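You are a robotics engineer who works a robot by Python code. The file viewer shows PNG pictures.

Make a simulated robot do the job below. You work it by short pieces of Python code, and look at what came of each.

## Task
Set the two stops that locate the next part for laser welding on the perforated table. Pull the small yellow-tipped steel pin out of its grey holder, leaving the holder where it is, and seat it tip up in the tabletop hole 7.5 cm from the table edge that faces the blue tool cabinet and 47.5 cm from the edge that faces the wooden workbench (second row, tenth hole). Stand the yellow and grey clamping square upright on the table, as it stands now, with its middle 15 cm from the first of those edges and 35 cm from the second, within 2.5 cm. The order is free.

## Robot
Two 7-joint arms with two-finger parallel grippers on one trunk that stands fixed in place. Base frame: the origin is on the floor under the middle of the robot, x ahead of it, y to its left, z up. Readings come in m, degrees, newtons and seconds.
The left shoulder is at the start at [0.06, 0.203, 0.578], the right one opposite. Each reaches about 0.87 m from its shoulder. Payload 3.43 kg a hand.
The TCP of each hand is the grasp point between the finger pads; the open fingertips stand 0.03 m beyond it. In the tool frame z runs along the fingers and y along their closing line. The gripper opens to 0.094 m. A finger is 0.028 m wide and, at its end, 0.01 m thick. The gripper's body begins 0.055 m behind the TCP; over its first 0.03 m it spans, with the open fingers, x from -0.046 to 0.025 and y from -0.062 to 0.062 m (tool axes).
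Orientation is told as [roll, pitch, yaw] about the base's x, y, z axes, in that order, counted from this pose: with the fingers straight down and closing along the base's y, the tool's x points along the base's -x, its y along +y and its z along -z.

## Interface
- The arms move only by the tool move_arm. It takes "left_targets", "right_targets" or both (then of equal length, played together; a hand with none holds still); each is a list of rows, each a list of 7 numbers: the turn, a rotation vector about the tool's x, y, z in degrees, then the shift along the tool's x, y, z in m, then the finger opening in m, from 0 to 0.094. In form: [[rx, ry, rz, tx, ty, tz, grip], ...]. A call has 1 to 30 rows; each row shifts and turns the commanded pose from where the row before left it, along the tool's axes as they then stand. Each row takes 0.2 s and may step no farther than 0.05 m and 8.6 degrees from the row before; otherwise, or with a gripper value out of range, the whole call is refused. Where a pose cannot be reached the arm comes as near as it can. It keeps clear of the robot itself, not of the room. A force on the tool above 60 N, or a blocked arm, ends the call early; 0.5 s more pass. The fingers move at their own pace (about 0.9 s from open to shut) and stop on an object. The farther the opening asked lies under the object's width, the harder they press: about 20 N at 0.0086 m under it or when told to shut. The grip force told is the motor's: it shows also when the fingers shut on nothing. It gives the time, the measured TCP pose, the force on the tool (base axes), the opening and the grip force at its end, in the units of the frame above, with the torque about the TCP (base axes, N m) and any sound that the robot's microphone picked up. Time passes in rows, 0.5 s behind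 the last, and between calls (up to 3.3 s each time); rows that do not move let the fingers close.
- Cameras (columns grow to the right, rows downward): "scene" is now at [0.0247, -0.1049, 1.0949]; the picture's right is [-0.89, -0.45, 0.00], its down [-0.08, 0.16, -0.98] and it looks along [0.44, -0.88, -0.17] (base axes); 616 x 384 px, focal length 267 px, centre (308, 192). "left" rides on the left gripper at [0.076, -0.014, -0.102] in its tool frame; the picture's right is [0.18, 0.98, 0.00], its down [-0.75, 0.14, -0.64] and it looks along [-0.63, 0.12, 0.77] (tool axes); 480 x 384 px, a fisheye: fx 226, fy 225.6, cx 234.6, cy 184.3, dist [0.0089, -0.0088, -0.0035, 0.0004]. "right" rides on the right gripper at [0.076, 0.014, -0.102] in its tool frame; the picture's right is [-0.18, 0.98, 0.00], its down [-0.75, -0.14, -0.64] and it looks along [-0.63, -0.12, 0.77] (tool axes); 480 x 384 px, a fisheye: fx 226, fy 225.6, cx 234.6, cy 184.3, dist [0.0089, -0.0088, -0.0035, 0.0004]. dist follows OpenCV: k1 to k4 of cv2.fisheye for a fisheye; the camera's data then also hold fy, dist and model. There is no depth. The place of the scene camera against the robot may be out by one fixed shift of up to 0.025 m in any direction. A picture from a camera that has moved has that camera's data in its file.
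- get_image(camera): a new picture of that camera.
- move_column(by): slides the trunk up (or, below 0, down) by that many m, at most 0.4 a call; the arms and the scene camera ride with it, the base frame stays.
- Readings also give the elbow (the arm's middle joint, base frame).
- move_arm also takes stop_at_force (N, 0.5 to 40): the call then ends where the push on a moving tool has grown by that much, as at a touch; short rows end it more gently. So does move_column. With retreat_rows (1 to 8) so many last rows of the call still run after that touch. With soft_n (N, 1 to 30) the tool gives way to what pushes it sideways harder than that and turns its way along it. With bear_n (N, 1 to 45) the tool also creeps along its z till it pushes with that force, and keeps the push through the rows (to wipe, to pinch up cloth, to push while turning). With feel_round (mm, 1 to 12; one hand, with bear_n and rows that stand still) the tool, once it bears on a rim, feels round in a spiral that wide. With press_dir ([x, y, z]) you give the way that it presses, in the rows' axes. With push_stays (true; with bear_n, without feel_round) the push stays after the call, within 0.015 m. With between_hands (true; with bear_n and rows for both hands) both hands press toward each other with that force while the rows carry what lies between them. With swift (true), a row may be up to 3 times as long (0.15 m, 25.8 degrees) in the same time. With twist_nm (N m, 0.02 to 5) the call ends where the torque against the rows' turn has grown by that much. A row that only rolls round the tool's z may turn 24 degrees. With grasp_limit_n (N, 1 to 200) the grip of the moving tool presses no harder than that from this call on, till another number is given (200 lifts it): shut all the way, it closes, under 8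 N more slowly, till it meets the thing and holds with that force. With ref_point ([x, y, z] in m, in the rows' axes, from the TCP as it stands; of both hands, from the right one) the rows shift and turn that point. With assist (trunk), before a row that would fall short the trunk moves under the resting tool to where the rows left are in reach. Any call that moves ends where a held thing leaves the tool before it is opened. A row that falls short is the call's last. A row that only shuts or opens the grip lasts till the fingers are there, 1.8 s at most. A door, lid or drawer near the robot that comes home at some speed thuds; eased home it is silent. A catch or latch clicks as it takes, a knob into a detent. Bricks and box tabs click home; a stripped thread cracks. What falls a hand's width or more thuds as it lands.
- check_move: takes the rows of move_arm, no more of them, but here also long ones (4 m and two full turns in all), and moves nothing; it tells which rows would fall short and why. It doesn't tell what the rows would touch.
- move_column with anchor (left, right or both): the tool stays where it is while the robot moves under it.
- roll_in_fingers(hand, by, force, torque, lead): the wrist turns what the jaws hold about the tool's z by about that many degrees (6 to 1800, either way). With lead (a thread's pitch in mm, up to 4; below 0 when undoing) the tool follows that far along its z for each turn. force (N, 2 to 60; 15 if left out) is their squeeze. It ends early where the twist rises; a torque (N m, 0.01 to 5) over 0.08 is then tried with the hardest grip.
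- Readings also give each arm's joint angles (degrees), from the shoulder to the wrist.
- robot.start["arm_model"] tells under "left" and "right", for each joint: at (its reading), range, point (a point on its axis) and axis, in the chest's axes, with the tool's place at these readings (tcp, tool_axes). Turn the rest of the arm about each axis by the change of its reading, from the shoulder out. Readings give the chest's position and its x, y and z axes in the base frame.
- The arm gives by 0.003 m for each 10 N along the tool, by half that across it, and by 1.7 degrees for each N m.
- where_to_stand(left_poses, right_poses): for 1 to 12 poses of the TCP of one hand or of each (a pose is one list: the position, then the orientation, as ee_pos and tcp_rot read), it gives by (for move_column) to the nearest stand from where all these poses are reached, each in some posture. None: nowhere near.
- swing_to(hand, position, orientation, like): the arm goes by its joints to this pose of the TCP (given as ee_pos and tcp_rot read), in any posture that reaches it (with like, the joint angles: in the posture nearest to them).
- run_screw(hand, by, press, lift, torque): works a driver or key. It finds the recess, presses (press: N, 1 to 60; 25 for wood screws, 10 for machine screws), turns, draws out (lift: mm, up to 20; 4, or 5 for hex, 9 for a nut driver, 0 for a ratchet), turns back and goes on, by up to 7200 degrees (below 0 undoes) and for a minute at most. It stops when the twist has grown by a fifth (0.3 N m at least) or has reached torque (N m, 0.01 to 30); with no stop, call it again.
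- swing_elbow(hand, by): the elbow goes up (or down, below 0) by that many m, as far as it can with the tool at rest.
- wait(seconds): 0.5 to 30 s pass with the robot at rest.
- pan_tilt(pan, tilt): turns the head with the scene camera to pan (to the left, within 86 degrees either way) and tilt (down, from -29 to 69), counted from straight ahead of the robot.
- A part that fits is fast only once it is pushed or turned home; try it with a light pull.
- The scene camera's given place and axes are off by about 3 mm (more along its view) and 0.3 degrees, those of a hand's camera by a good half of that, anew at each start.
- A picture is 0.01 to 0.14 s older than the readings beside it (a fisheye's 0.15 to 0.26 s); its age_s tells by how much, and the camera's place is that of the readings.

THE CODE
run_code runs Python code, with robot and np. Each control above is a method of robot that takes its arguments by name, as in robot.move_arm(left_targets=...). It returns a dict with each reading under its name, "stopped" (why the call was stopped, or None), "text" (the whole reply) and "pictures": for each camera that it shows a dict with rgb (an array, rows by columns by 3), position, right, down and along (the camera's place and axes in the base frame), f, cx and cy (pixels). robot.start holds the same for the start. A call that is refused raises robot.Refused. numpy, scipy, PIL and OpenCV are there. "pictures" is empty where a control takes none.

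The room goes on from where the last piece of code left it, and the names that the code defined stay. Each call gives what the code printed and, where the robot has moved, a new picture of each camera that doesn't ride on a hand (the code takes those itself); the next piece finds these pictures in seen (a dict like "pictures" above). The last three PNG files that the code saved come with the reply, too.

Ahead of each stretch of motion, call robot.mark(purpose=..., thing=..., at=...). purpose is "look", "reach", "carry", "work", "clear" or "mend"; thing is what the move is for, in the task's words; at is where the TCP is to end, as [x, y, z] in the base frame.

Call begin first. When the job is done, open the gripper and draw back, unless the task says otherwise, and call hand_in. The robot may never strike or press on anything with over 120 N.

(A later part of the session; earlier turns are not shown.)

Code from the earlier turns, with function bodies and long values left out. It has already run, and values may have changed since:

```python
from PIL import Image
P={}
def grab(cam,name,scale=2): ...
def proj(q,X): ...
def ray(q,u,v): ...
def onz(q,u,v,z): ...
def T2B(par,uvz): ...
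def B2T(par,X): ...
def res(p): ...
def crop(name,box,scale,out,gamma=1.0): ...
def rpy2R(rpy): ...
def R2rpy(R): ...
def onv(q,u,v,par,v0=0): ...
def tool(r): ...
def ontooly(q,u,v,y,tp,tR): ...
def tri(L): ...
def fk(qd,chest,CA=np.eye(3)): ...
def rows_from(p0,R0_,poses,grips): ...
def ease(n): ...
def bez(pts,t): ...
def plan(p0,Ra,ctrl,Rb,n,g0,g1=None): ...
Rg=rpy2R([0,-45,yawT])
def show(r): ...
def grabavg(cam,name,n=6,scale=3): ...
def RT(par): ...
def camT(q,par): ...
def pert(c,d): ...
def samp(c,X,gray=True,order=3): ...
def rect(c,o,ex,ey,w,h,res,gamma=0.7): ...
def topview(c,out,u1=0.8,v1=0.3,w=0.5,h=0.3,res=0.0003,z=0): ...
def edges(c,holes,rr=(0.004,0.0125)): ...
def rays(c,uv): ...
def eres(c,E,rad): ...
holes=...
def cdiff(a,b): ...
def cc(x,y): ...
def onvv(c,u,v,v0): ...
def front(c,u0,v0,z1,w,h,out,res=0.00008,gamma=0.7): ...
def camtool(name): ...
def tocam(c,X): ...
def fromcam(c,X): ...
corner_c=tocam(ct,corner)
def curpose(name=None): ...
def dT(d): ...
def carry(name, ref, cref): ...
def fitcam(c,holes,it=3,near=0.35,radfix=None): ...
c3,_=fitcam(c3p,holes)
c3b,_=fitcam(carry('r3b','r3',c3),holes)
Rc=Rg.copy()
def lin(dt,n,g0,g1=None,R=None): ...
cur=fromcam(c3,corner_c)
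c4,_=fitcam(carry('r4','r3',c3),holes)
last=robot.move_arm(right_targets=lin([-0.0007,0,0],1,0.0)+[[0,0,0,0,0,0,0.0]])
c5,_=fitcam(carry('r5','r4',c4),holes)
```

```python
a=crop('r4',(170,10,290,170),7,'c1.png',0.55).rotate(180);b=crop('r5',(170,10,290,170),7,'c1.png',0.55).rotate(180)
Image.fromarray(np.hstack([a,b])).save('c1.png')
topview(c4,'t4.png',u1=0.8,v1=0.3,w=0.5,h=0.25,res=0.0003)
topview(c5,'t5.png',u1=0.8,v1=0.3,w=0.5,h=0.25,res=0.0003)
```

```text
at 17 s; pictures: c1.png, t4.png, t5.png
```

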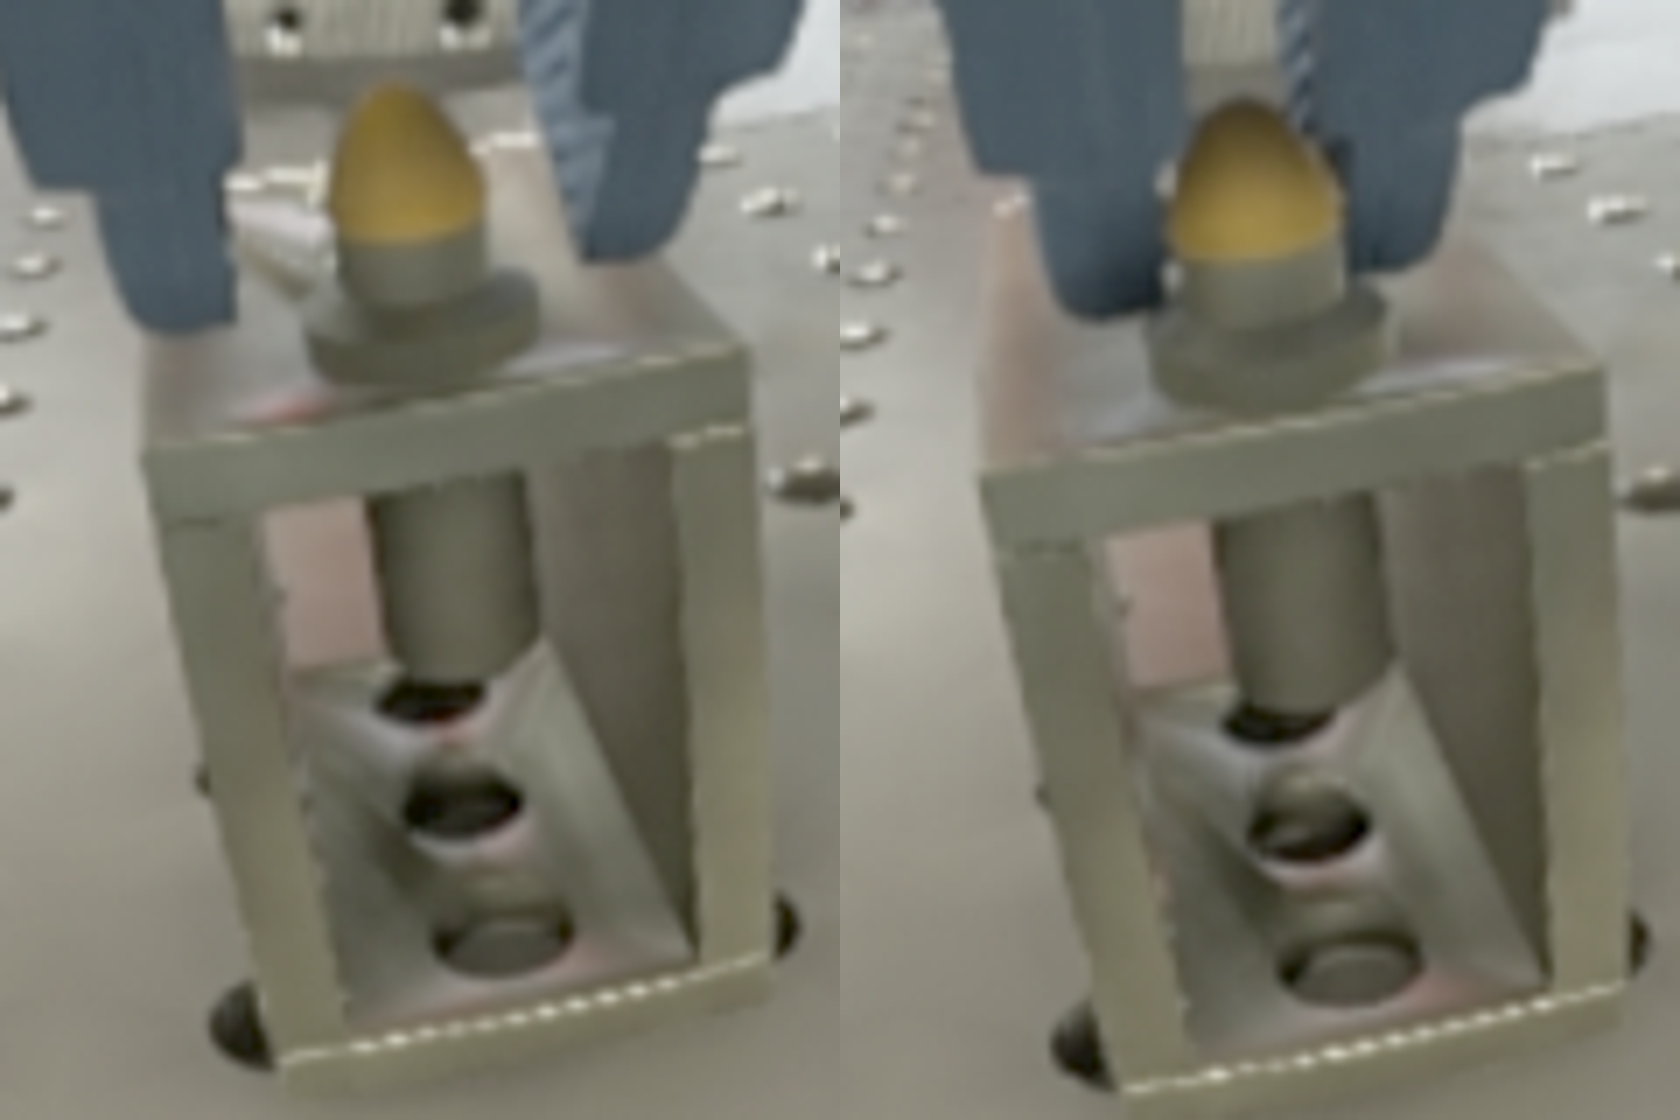

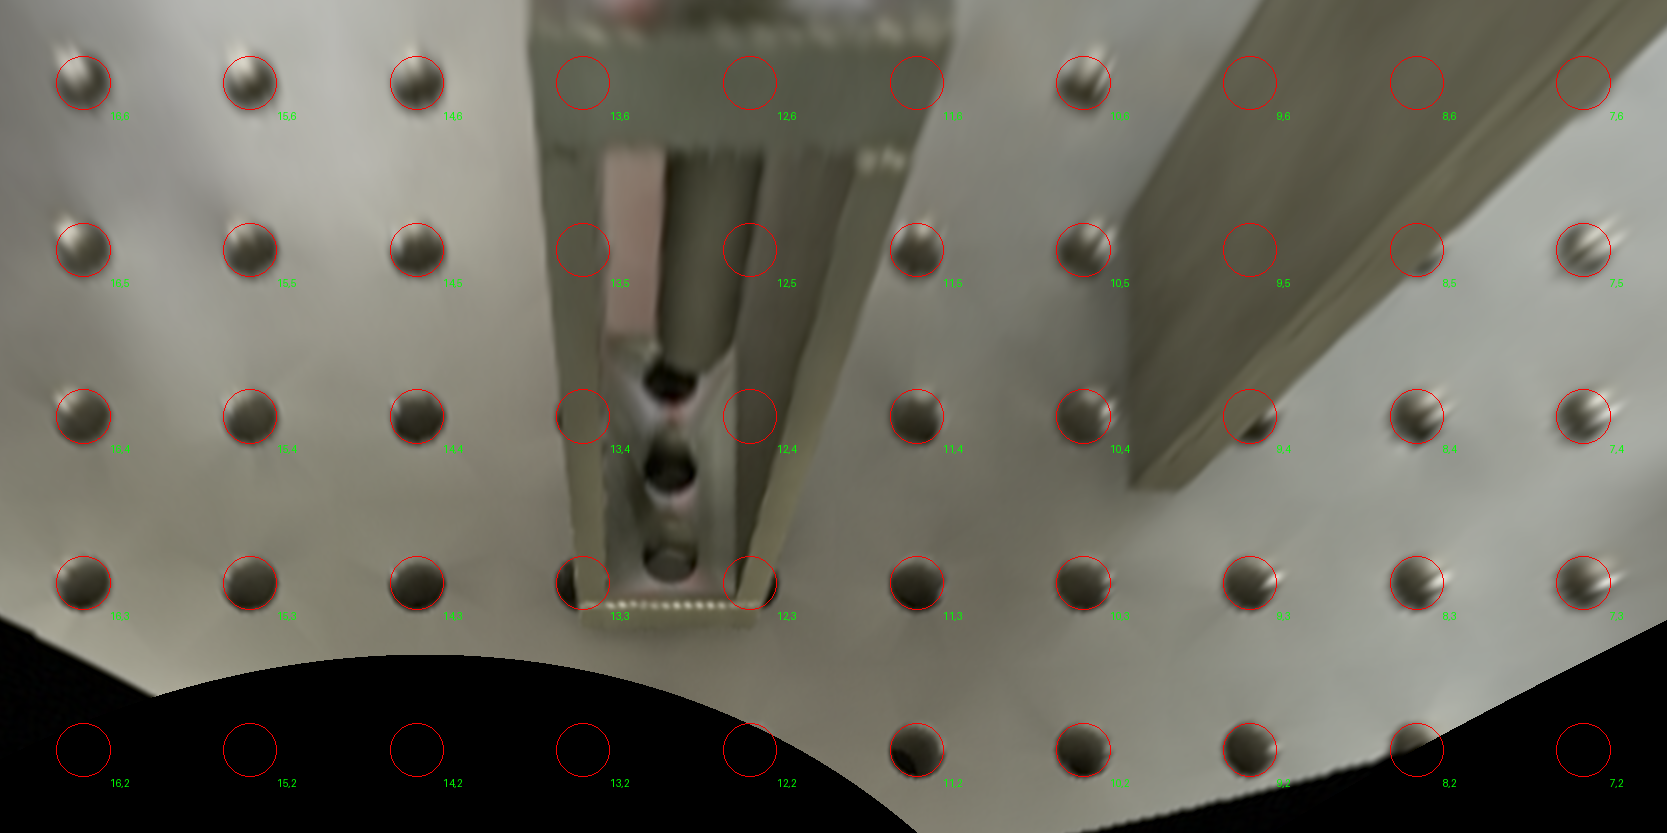

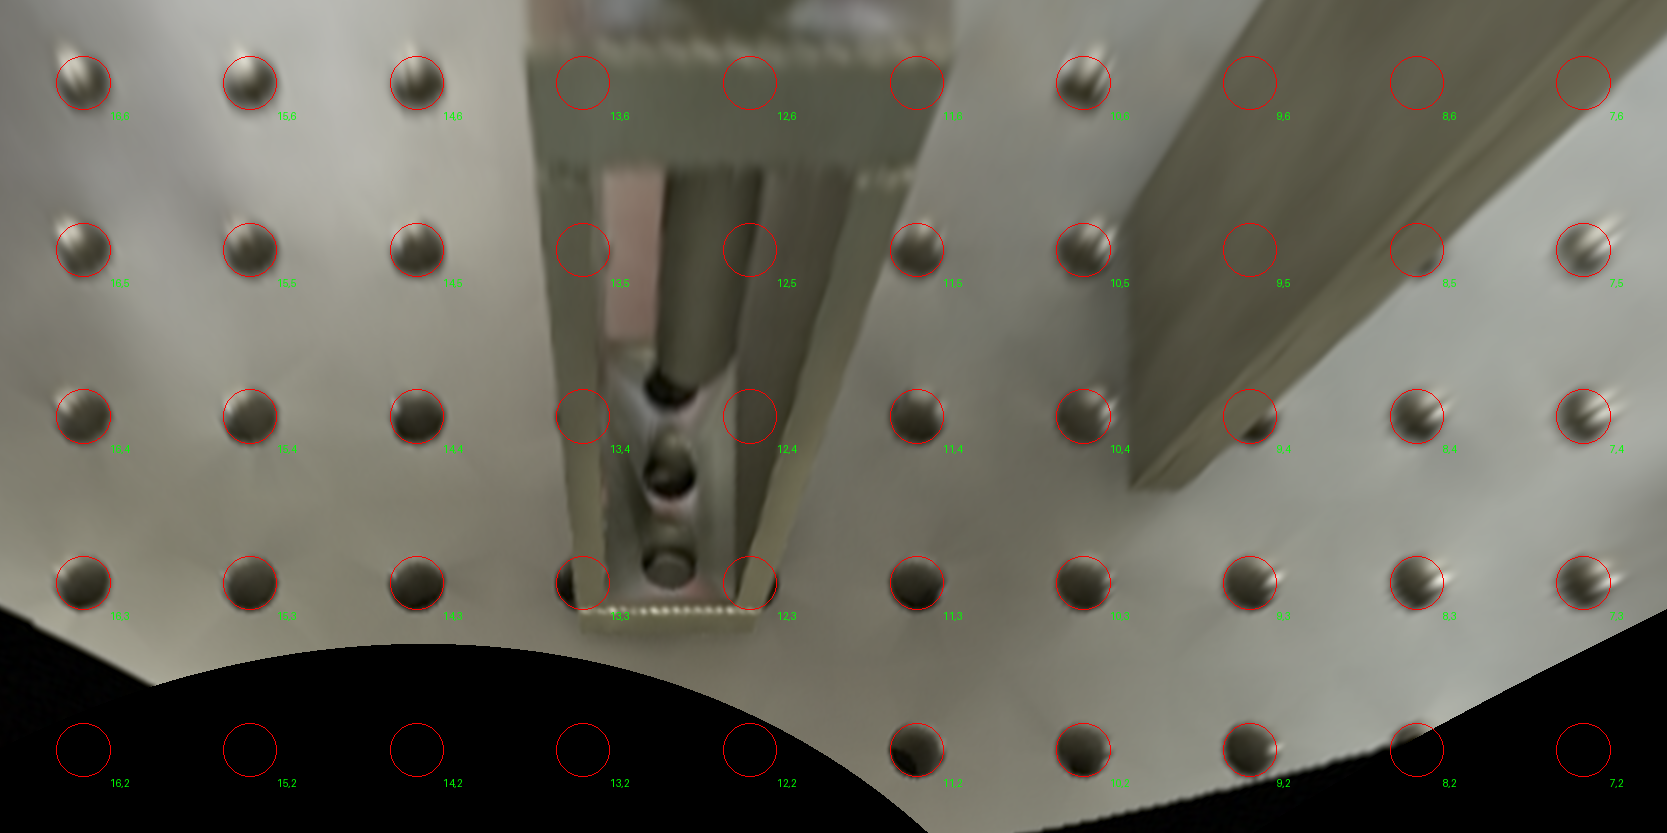

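```python
holes=[h for h in holes if h not in((11,6),(8,2),(7,2))]
grabavg('right','r6',scale=0)
c6,_=fitcam(carry('r6','r5',c5),holes);cdiff(c6,c5)
print('corner',fromcam(c6,corner_c).round(4))
a=crop('r5',(170,10,290,170),7,'c1.png',0.55).rotate(180);b=crop('r6',(170,10,290,170),7,'c1.png',0.55).rotate(180)
Image.fromarray(np.hstack([a,b])).save('c1.png')
print(P['r6']['position'],P['r5']['position'],P['r4']['position'],P['r6']['age_s'])
```

```text
462 rad 0.0083 rms 0.439
dpos mm [-0.05  0.05  0.09] drot deg [-0.025 -0.01  -0.006]
corner [0.6003 0.1306 0.0843]
[ 0.3608 -0.445   0.9826] [ 0.3608 -0.445   0.9826] [ 0.361  -0.4449  0.9801] 0.183
at 17 s; pictures: c1.png
```

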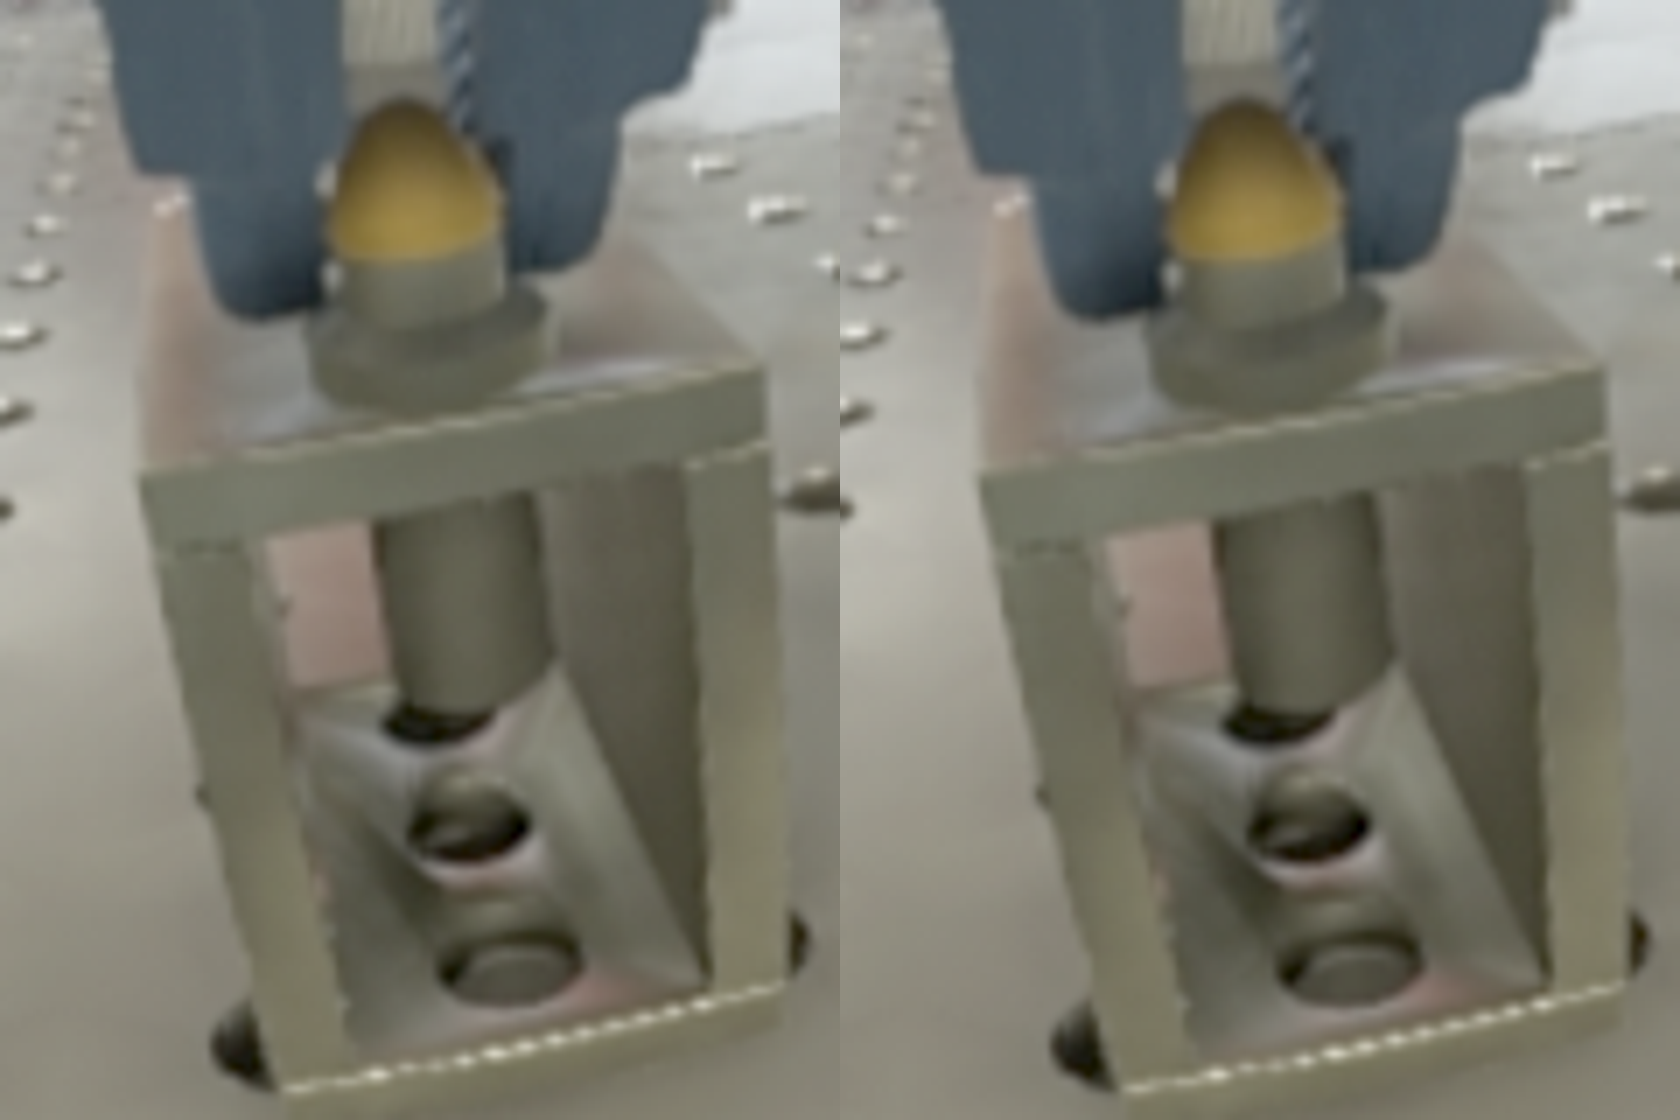

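```python
tp=np.array(last['right_ee_pos'])
robot.mark(purpose="mend", thing="yellow-tipped steel pin", at=[float(x) for x in tp+dT([0,-0.0072,0])])
last=robot.move_arm(right_targets=[[0,0,0,0,0,0,0.026]]+lin([-0.0004,-0.0072,0.0017],2,0.026))
last=robot.wait(seconds=0.5);show(last)
grabavg('right','r7',scale=0)
c7,_=fitcam(carry('r7','r5',c5),holes);cdiff(c7,c5)
print('corner',fromcam(c7,corner_c).round(4))
front(c7,0.6,0.124,0.115,0.07,0.085,'f7.png',gamma=0.55)
topview(c7,'t7.png',u1=0.66,v1=0.2,w=0.12,h=0.1,res=0.0001,z=0.0065)
```

```text
t 19.2 stopped None
right_ee_pos: [0.432, -0.5421, 0.9625]
right_tcp_rot: [0.0, -45.0, -45.2]
right_wrist_force: [-1.0, 0.3, 0.4]
right_mean force: [-0.03, -0.3, -0.02]
right_moment: [0.0, 0.0, 0.0]
right_finger_gap: 0.0262
right_grip_force: 0.1
right_joint angles: [-6.9, -8.7, -18.6, 81.1, -44.8, 62.1, 31.1]
right_elbow: [0.0431, -0.3365, 1.0104]
trunk travel left (down, up): [-0.248, 0.002]
chest position: [0.0016, -0.0002, 0.6928]
table coords [[0.5998 0.115  0.1146]]
550 rad 0.00838 rms 0.375
dpos mm [-2.71 -7.27 -0.48] drot deg [ 0.007 -0.09  -0.041]
corner [0.5978 0.1233 0.0838]
at 19 s; pictures: scene, f7.png, t7.png
```

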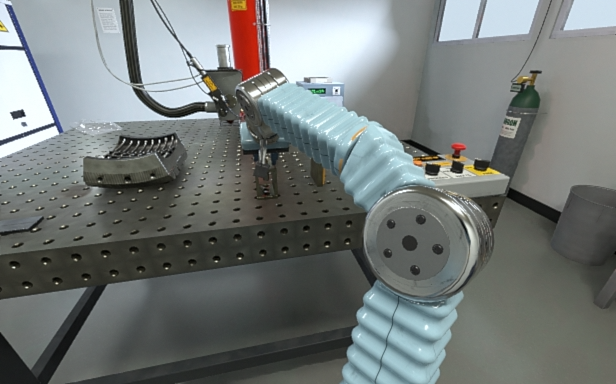

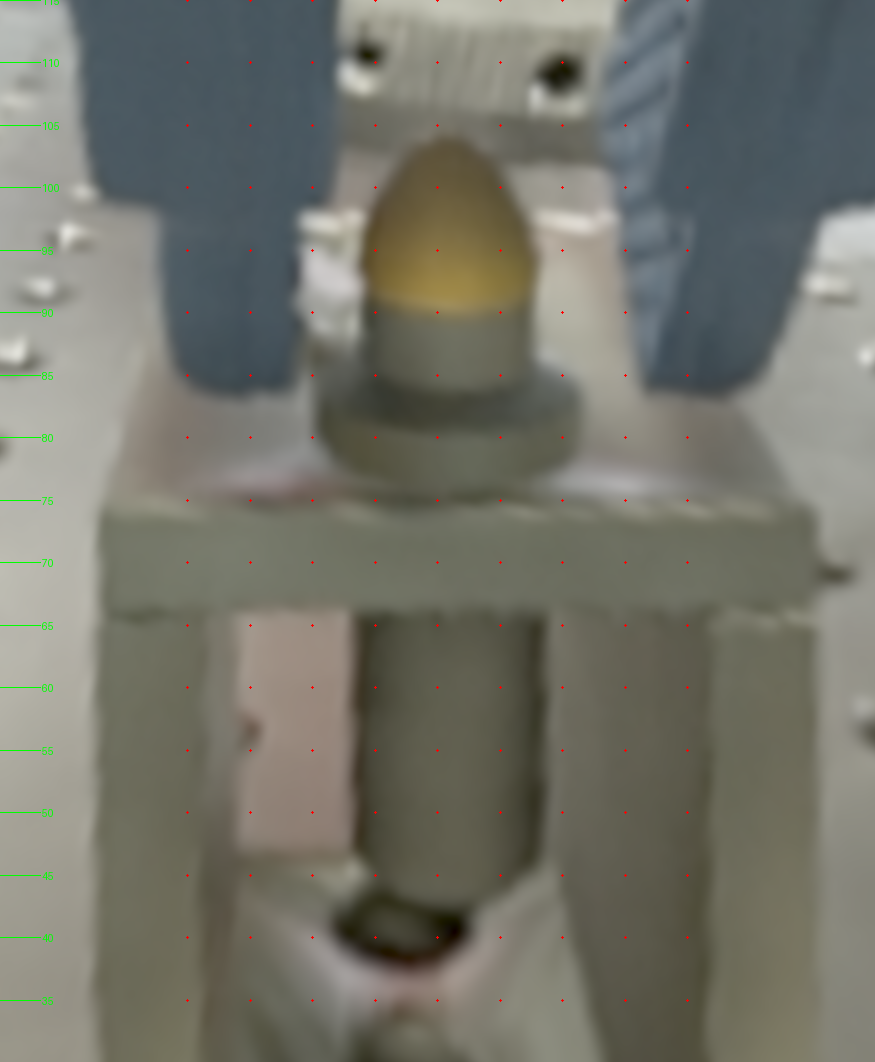

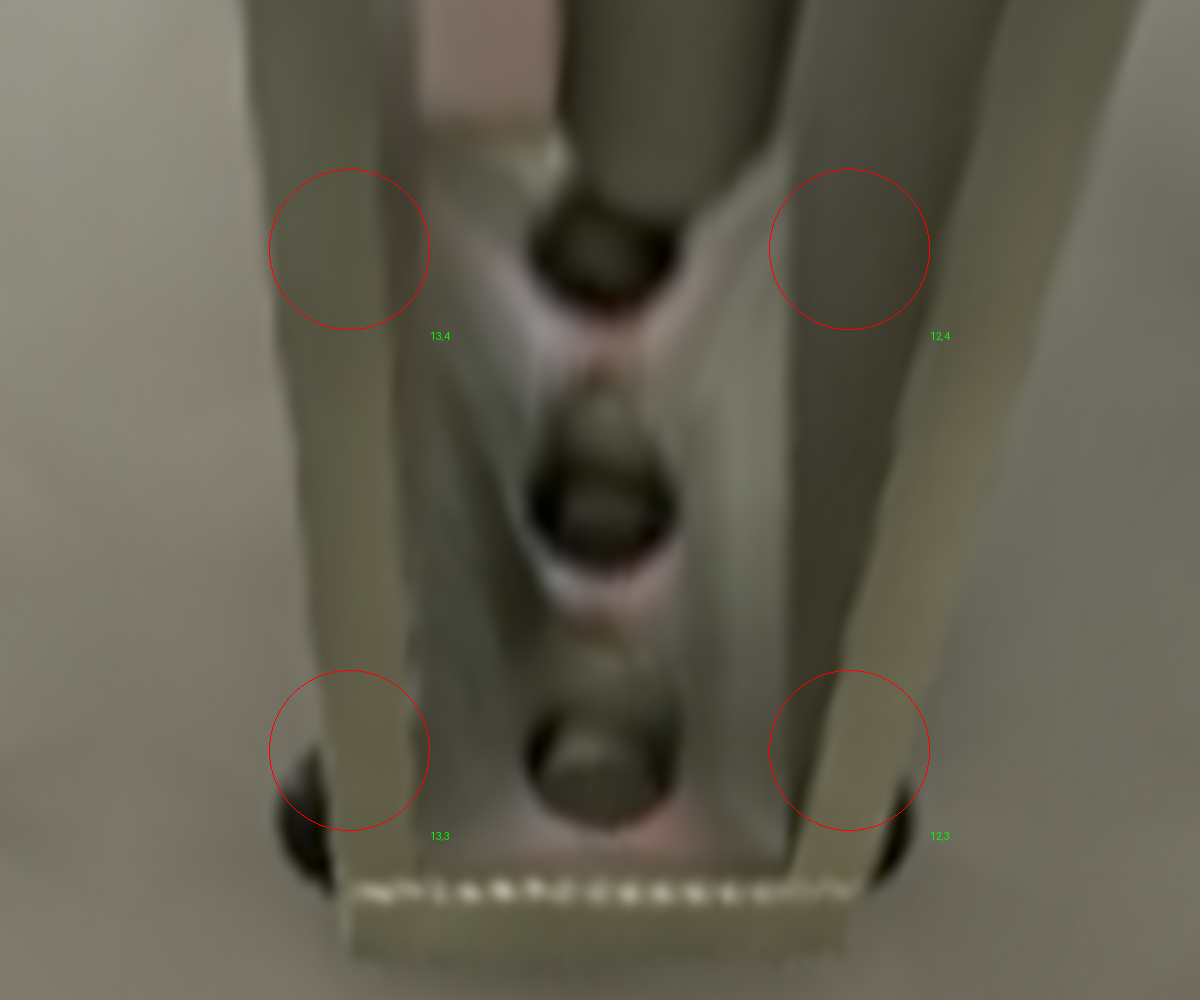

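```python
last=robot.move_arm(right_targets=lin([0.0016,0.0,0.0004],1,0.026)+[[0,0,0,0,0,0,0.0]])
last=robot.wait(seconds=0.5);show(last)
grabavg('right','r8',scale=0)
c8,_=fitcam(carry('r8','r7',c7),holes);cdiff(c8,c7)
print('corner',fromcam(c8,corner_c).round(4))
front(c8,0.6,0.124,0.115,0.07,0.085,'f8.png',gamma=0.55)
topview(c8,'t8.png',u1=0.66,v1=0.2,w=0.12,h=0.1,res=0.0001,z=0.0065)
```

```text
t 20.4 stopped None
right_ee_pos: [0.4346, -0.541, 0.9637]
right_tcp_rot: [0.1, -44.9, -45.2]
right_wrist_force: [-0.3, 0.0, -0.4]
right_mean force: [0.38, 0.09, 0.05]
right_moment: [0.0, 0.02, 0.0]
right_finger_gap: 0.0205
right_grip_force: 19.7
right_joint angles: [-7.0, -8.5, -18.5, 80.9, -44.8, 62.3, 31.2]
right_elbow: [0.0432, -0.3328, 1.0116]
trunk travel left (down, up): [-0.248, 0.002]
chest position: [0.0017, -0.0002, 0.6928]
table coords [[0.6024 0.116  0.1158]]
550 rad 0.00834 rms 0.398
dpos mm [2.08 0.2  0.49] drot deg [-0.092  0.012  0.021]
corner [0.5998 0.1234 0.084 ]
at 20 s; pictures: scene, f8.png, t8.png
```

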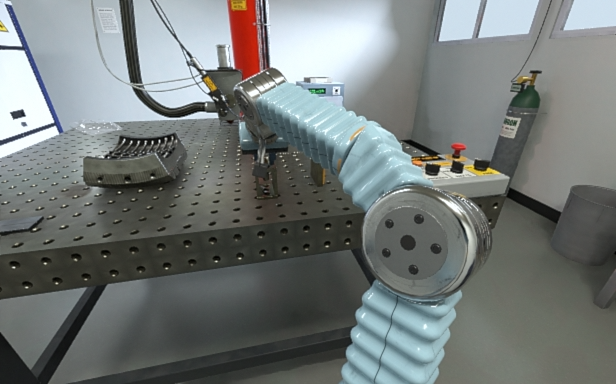

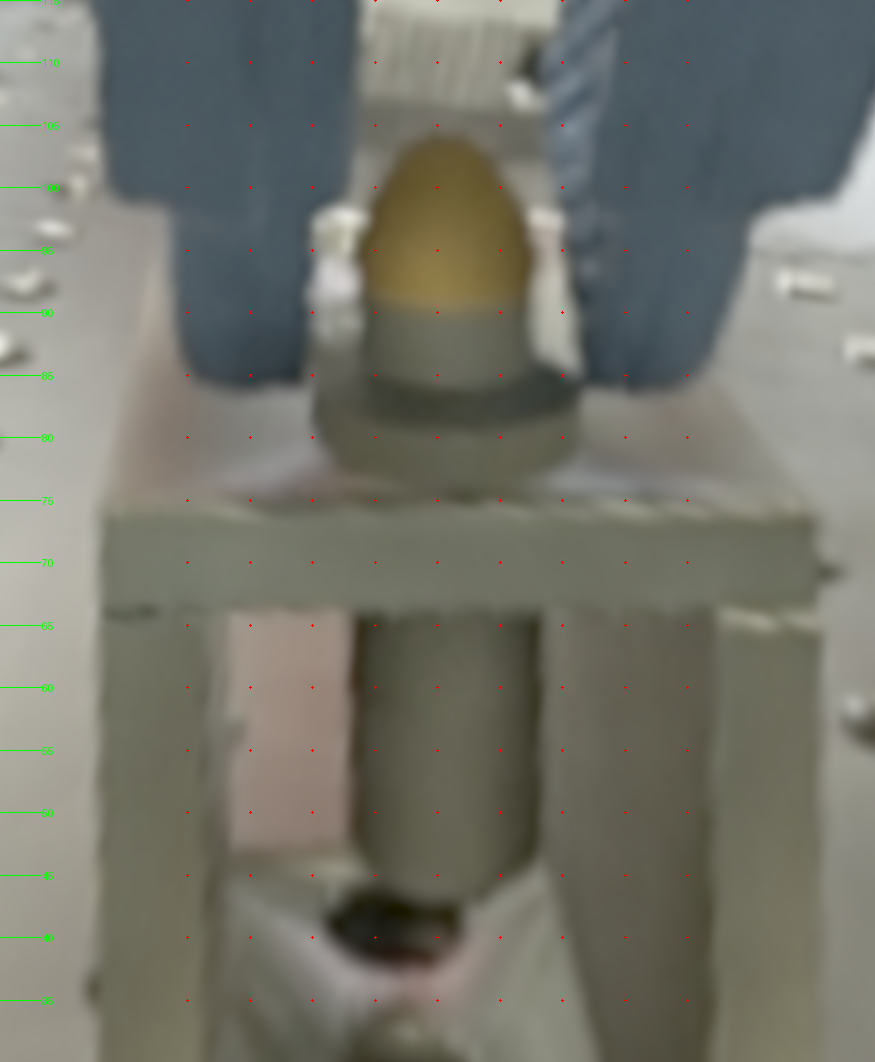

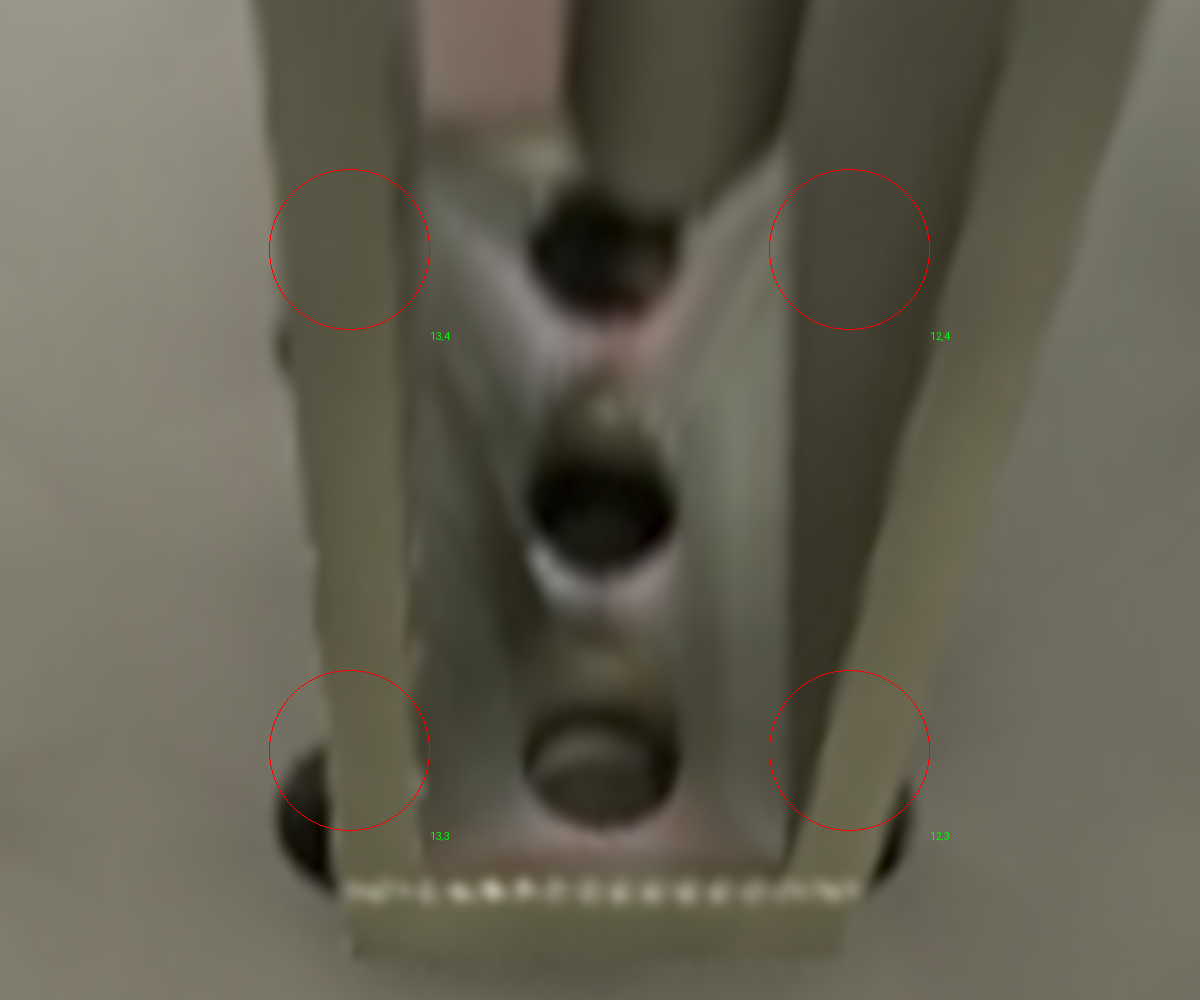

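```python
robot.mark(purpose="mend", thing="yellow-tipped steel pin", at=[float(x) for x in np.array(last['right_ee_pos'])+[0,0,0.002]])
last=robot.move_arm(right_targets=[[0,0,0,0,0,0,0.025]]+lin([-0.0003,0.0,0.002],1,0.025)+[[0,0,0,0,0,0,0.025],[0,0,0,0,0,0,0.0]])
last=robot.wait(seconds=0.5);show(last)
grabavg('right','r9',scale=0)
c9,_=fitcam(carry('r9','r8',c8),holes);cdiff(c9,c8)
print('corner',fromcam(c9,corner_c).round(4))
front(c9,0.6,0.124,0.115,0.07,0.085,'f9.png',gamma=0.55)
topview(c9,'t9.png',u1=0.66,v1=0.2,w=0.12,h=0.1,res=0.0001,z=0.0065)
```

```text
t 22.3 stopped None
right_ee_pos: [0.4341, -0.5418, 0.9673]
right_tcp_rot: [0.0, -45.0, -45.2]
right_wrist_force: [1.0, -2.2, 2.3]
right_mean force: [0.23, -1.51, 3.61]
right_moment: [-0.04, 0.03, -0.02]
right_finger_gap: 0.0139
right_grip_force: 19.8
right_joint angles: [-7.0, -8.3, -18.5, 80.1, -44.7, 62.7, 30.8]
right_elbow: [0.0476, -0.3341, 1.0136]
trunk travel left (down, up): [-0.248, 0.002]
chest position: [0.0015, -0.0001, 0.6928]
table coords [[0.6015 0.1163 0.1194]]
549 rad 0.00838 rms 0.413
dpos mm [-0.22  0.14  3.25] drot deg [0.117 0.041 0.03 ]
corner [0.5995 0.1236 0.0876]
at 22 s; pictures: scene, f9.png, t9.png
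```

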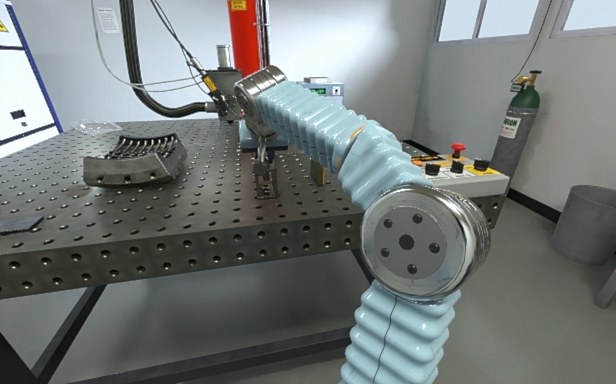

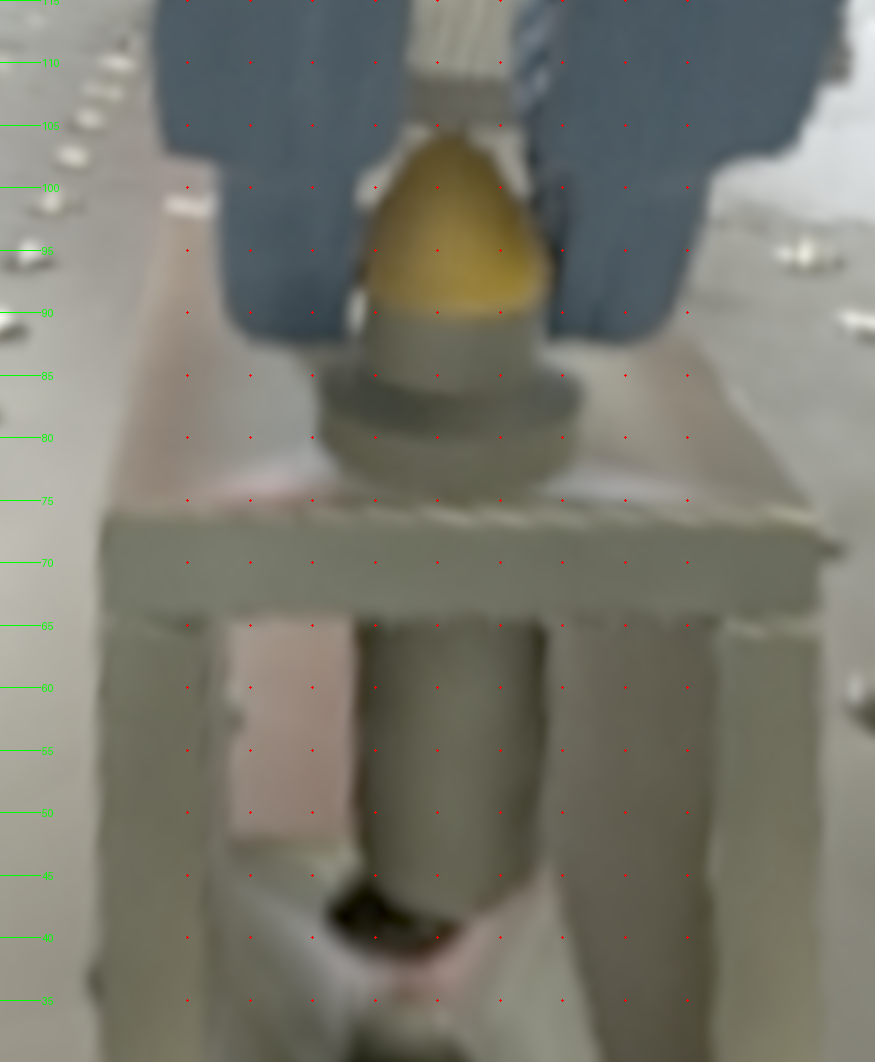

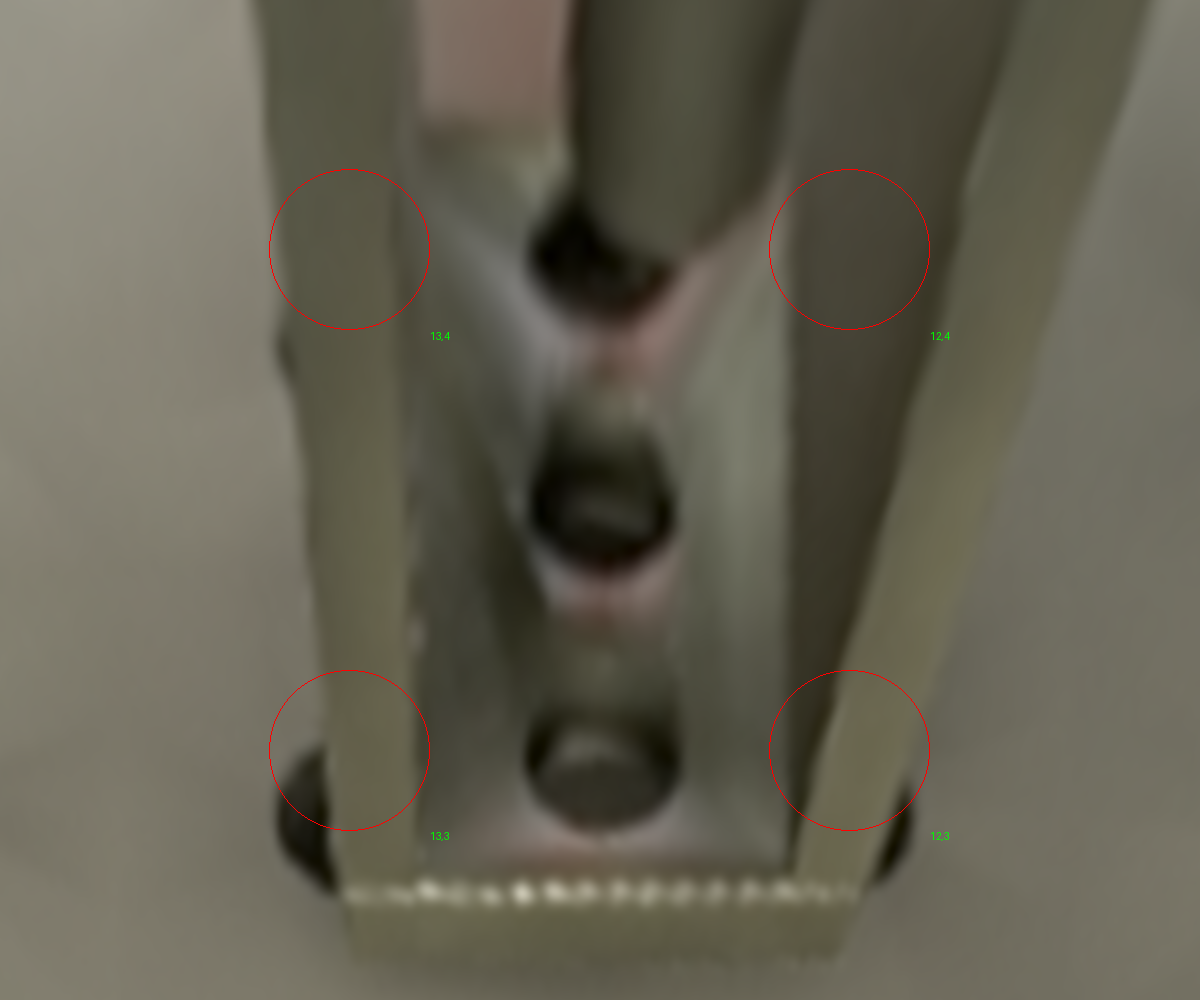

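```python
robot.mark(purpose="work", thing="yellow-tipped steel pin", at=[float(x) for x in np.array(last['right_ee_pos'])+[0,0,0.05]])
last=robot.move_arm(right_targets=lin([-0.0003,0,0.024],5,0.0)+[[0,0,0,0,0,0,0.0]]*2);show(last)
grabavg('right','r10',scale=0)
c10,_=fitcam(carry('r10','r9',c9),holes);cdiff(c10,c9)
print('corner',fromcam(c10,corner_c).round(4))
front(c10,0.6,0.124,0.135,0.07,0.085,'f10.png',gamma=0.55)
a=crop('r9',(195,60,270,160),10,'c1.png',0.55).rotate(180);b=crop('r10',(195,60,270,160),10,'c1.png',0.55).rotate(180)
Image.fromarray(np.hstack([a,b])).save('c1.png')
```

```text
t 23.8 stopped None
right_ee_pos: [0.4333, -0.5417, 0.9911]
right_tcp_rot: [0.0, -44.8, -45.1]
right_wrist_force: [0.0, 0.1, -0.9]
right_mean force: [0.02, -0.06, -0.51]
right_moment: [0.03, 0.0, 0.0]
right_finger_gap: 0.0139
right_grip_force: 20.3
right_joint angles: [-7.4, -6.7, -18.0, 74.3, -43.1, 66.6, 28.2]
right_elbow: [0.0576, -0.33, 1.0131]
right joints allow a turn about the tool's z of: [140.0, -200.0]
trunk travel left (down, up): [-0.248, 0.002]
chest position: [0.0017, -0.0002, 0.6928]
table coords [[0.601  0.1156 0.1432]]
434 rad 0.00833 rms 0.354
dpos mm [-0.03  0.07 23.21] drot deg [-0.335 -0.038 -0.021]
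corner [0.5995 0.1234 0.11  ]
at 24 s; pictures: scene, f10.png, c1.png
```

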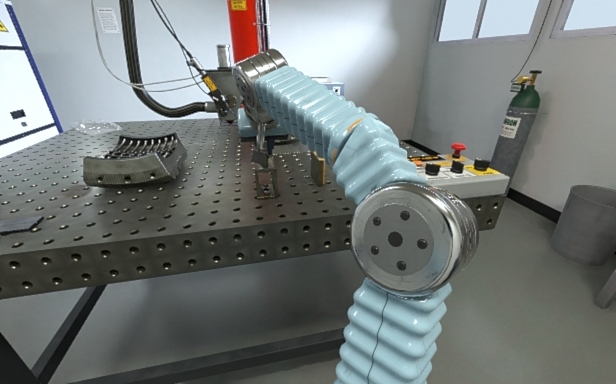

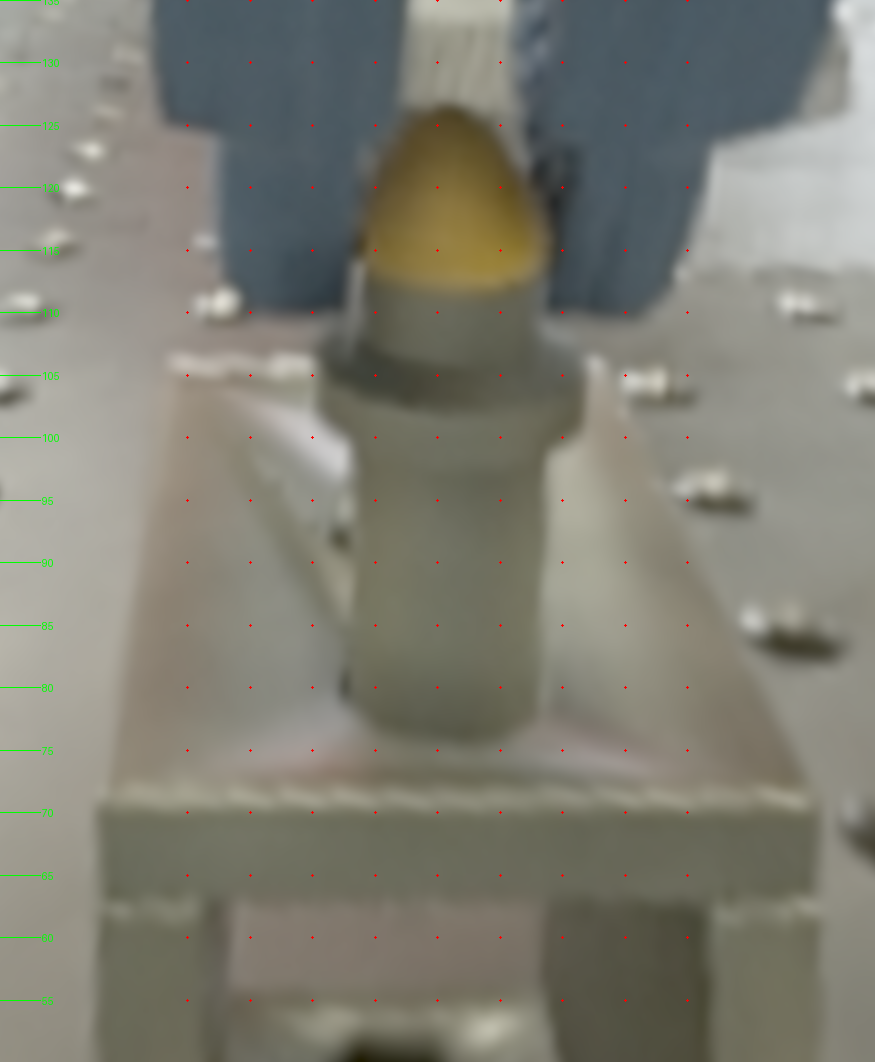

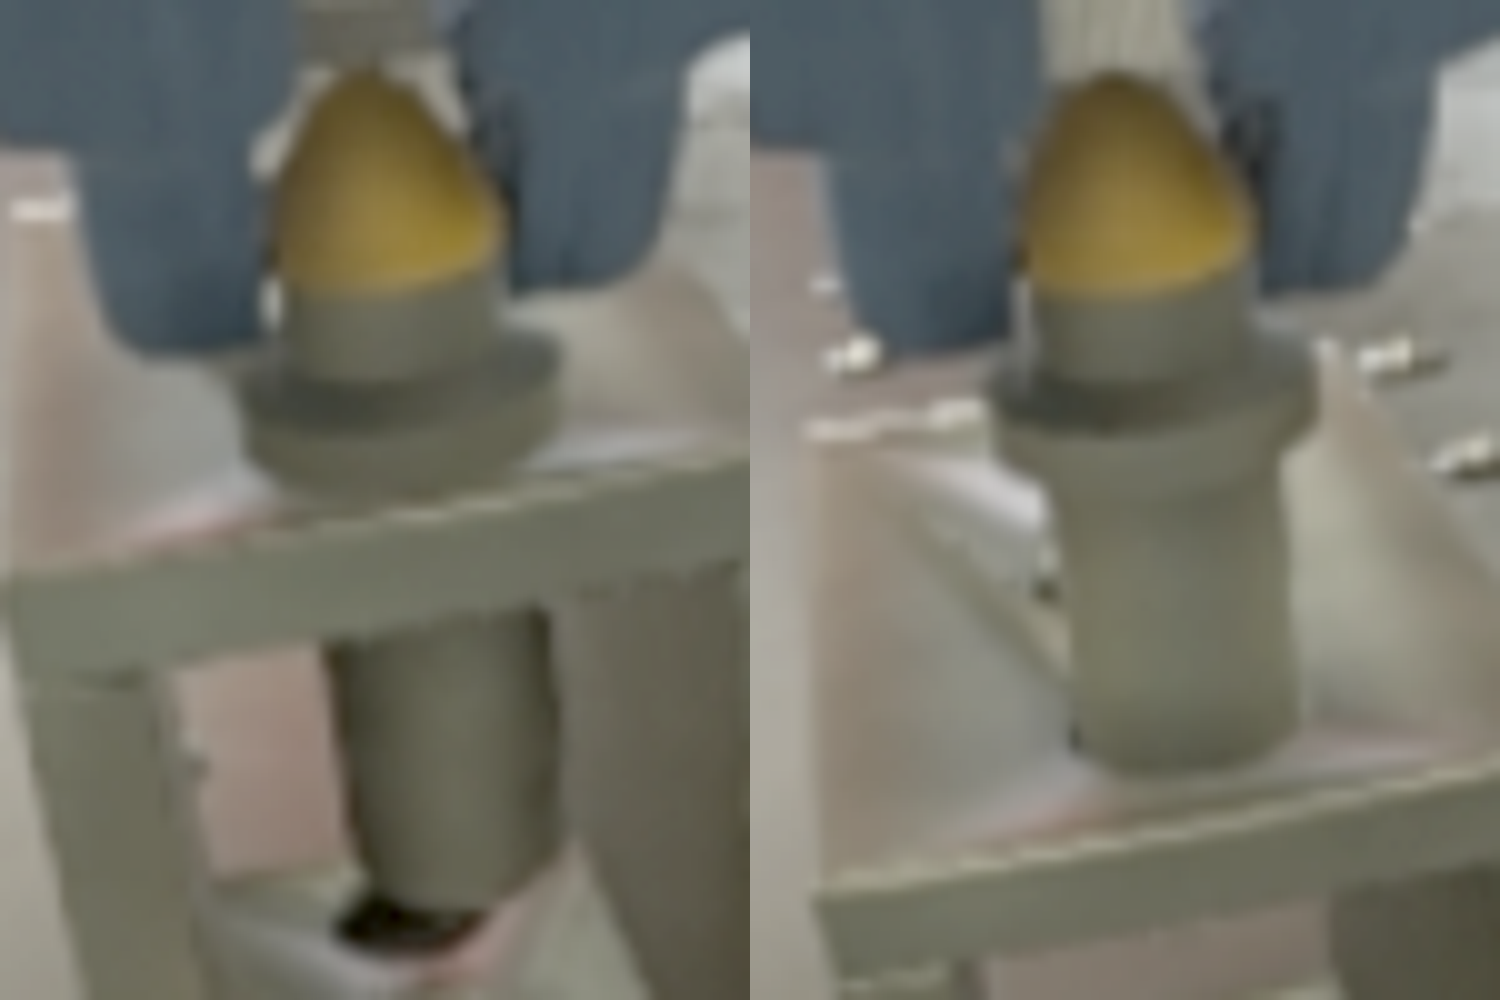

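```python
cur=fromcam(c10,corner_c)
goal=np.array([0.4755,0.074,0.051])
p1=cur+[0,0,0.02]
ctrl=[p1,p1+[0,0,0.025],np.array([0.53,0.074,0.155]),np.array([goal[0],goal[1],0.14]),np.array([goal[0],goal[1],0.09]),goal]
ts=np.sin(np.arange(1,13)/12*np.pi/2)*0.6+0.4*np.arange(1,13)/12
pts=[cur+[0,0,0.005],cur+[0,0,0.012],p1]+[bez(ctrl,t) for t in ts]
print(np.round(pts,4))
def path(cur,pts,g,R=None):
    R=Rc if R is None else R
    g=[g]*len(pts) if np.isscalar(g) else g
    return rows_from(dT(cur),R,[(dT(p),R) for p in pts],g)
rows=path(cur,pts,0.0)
ck=robot.check_move(right_targets=rows)['text'];print(ck)
assert 'every row' in ck
robot.mark(purpose="carry", thing="yellow-tipped steel pin", at=[float(x) for x in np.array(last['right_ee_pos'])+dT(np.array([0.4755,0.074,0.009])-cur)])
last=robot.move_arm(right_targets=rows)
last=robot.wait(seconds=0.5);show(last)
grabavg('right','r11')
c11p=carry('r11','r10',c10)
topview(c11p,'t11.png',u1=0.72,v1=0.25,w=0.5,h=0.27,res=0.0003)
```

```text
[[0.5995 0.1234 0.115 ]
 [0.5995 0.1234 0.122 ]
 [0.5995 0.1234 0.13  ]
 [0.592  0.1185 0.1409]
 [0.5739 0.1082 0.1462]
 [0.5514 0.0971 0.1462]
 [0.5291 0.0879 0.1415]
 [0.5099 0.0814 0.1329]
 [0.4954 0.0774 0.1213]
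 [0.4856 0.0754 0.1078]
 [0.4799 0.0744 0.0939]
 [0.477  0.0741 0.0805]
 [0.4758 0.074  0.0685]
 [0.4755 0.074  0.0586]
 [0.4755 0.074  0.051 ]]
every row is in reach
t 27.7 stopped None
right_ee_pos: [0.3114, -0.5941, 0.9316]
right_tcp_rot: [0.0, -44.8, -45.1]
right_wrist_force: [-0.3, -0.3, -0.8]
right_mean force: [0.31, 0.32, -0.93]
right_moment: [-0.01, 0.01, 0.01]
right_finger_gap: 0.0139
right_grip_force: 20.4
right_joint angles: [-4.7, -25.7, -24.8, 94.3, -45.5, 58.3, 21.8]
right_elbow: [-0.0599, -0.3364, 0.9882]
trunk travel left (down, up): [-0.248, 0.002]
chest position: [0.0014, -0.0003, 0.6933]
table coords [[0.4775 0.067  0.0837]]
at 28 s; pictures: scene, r11.png, t11.png
```

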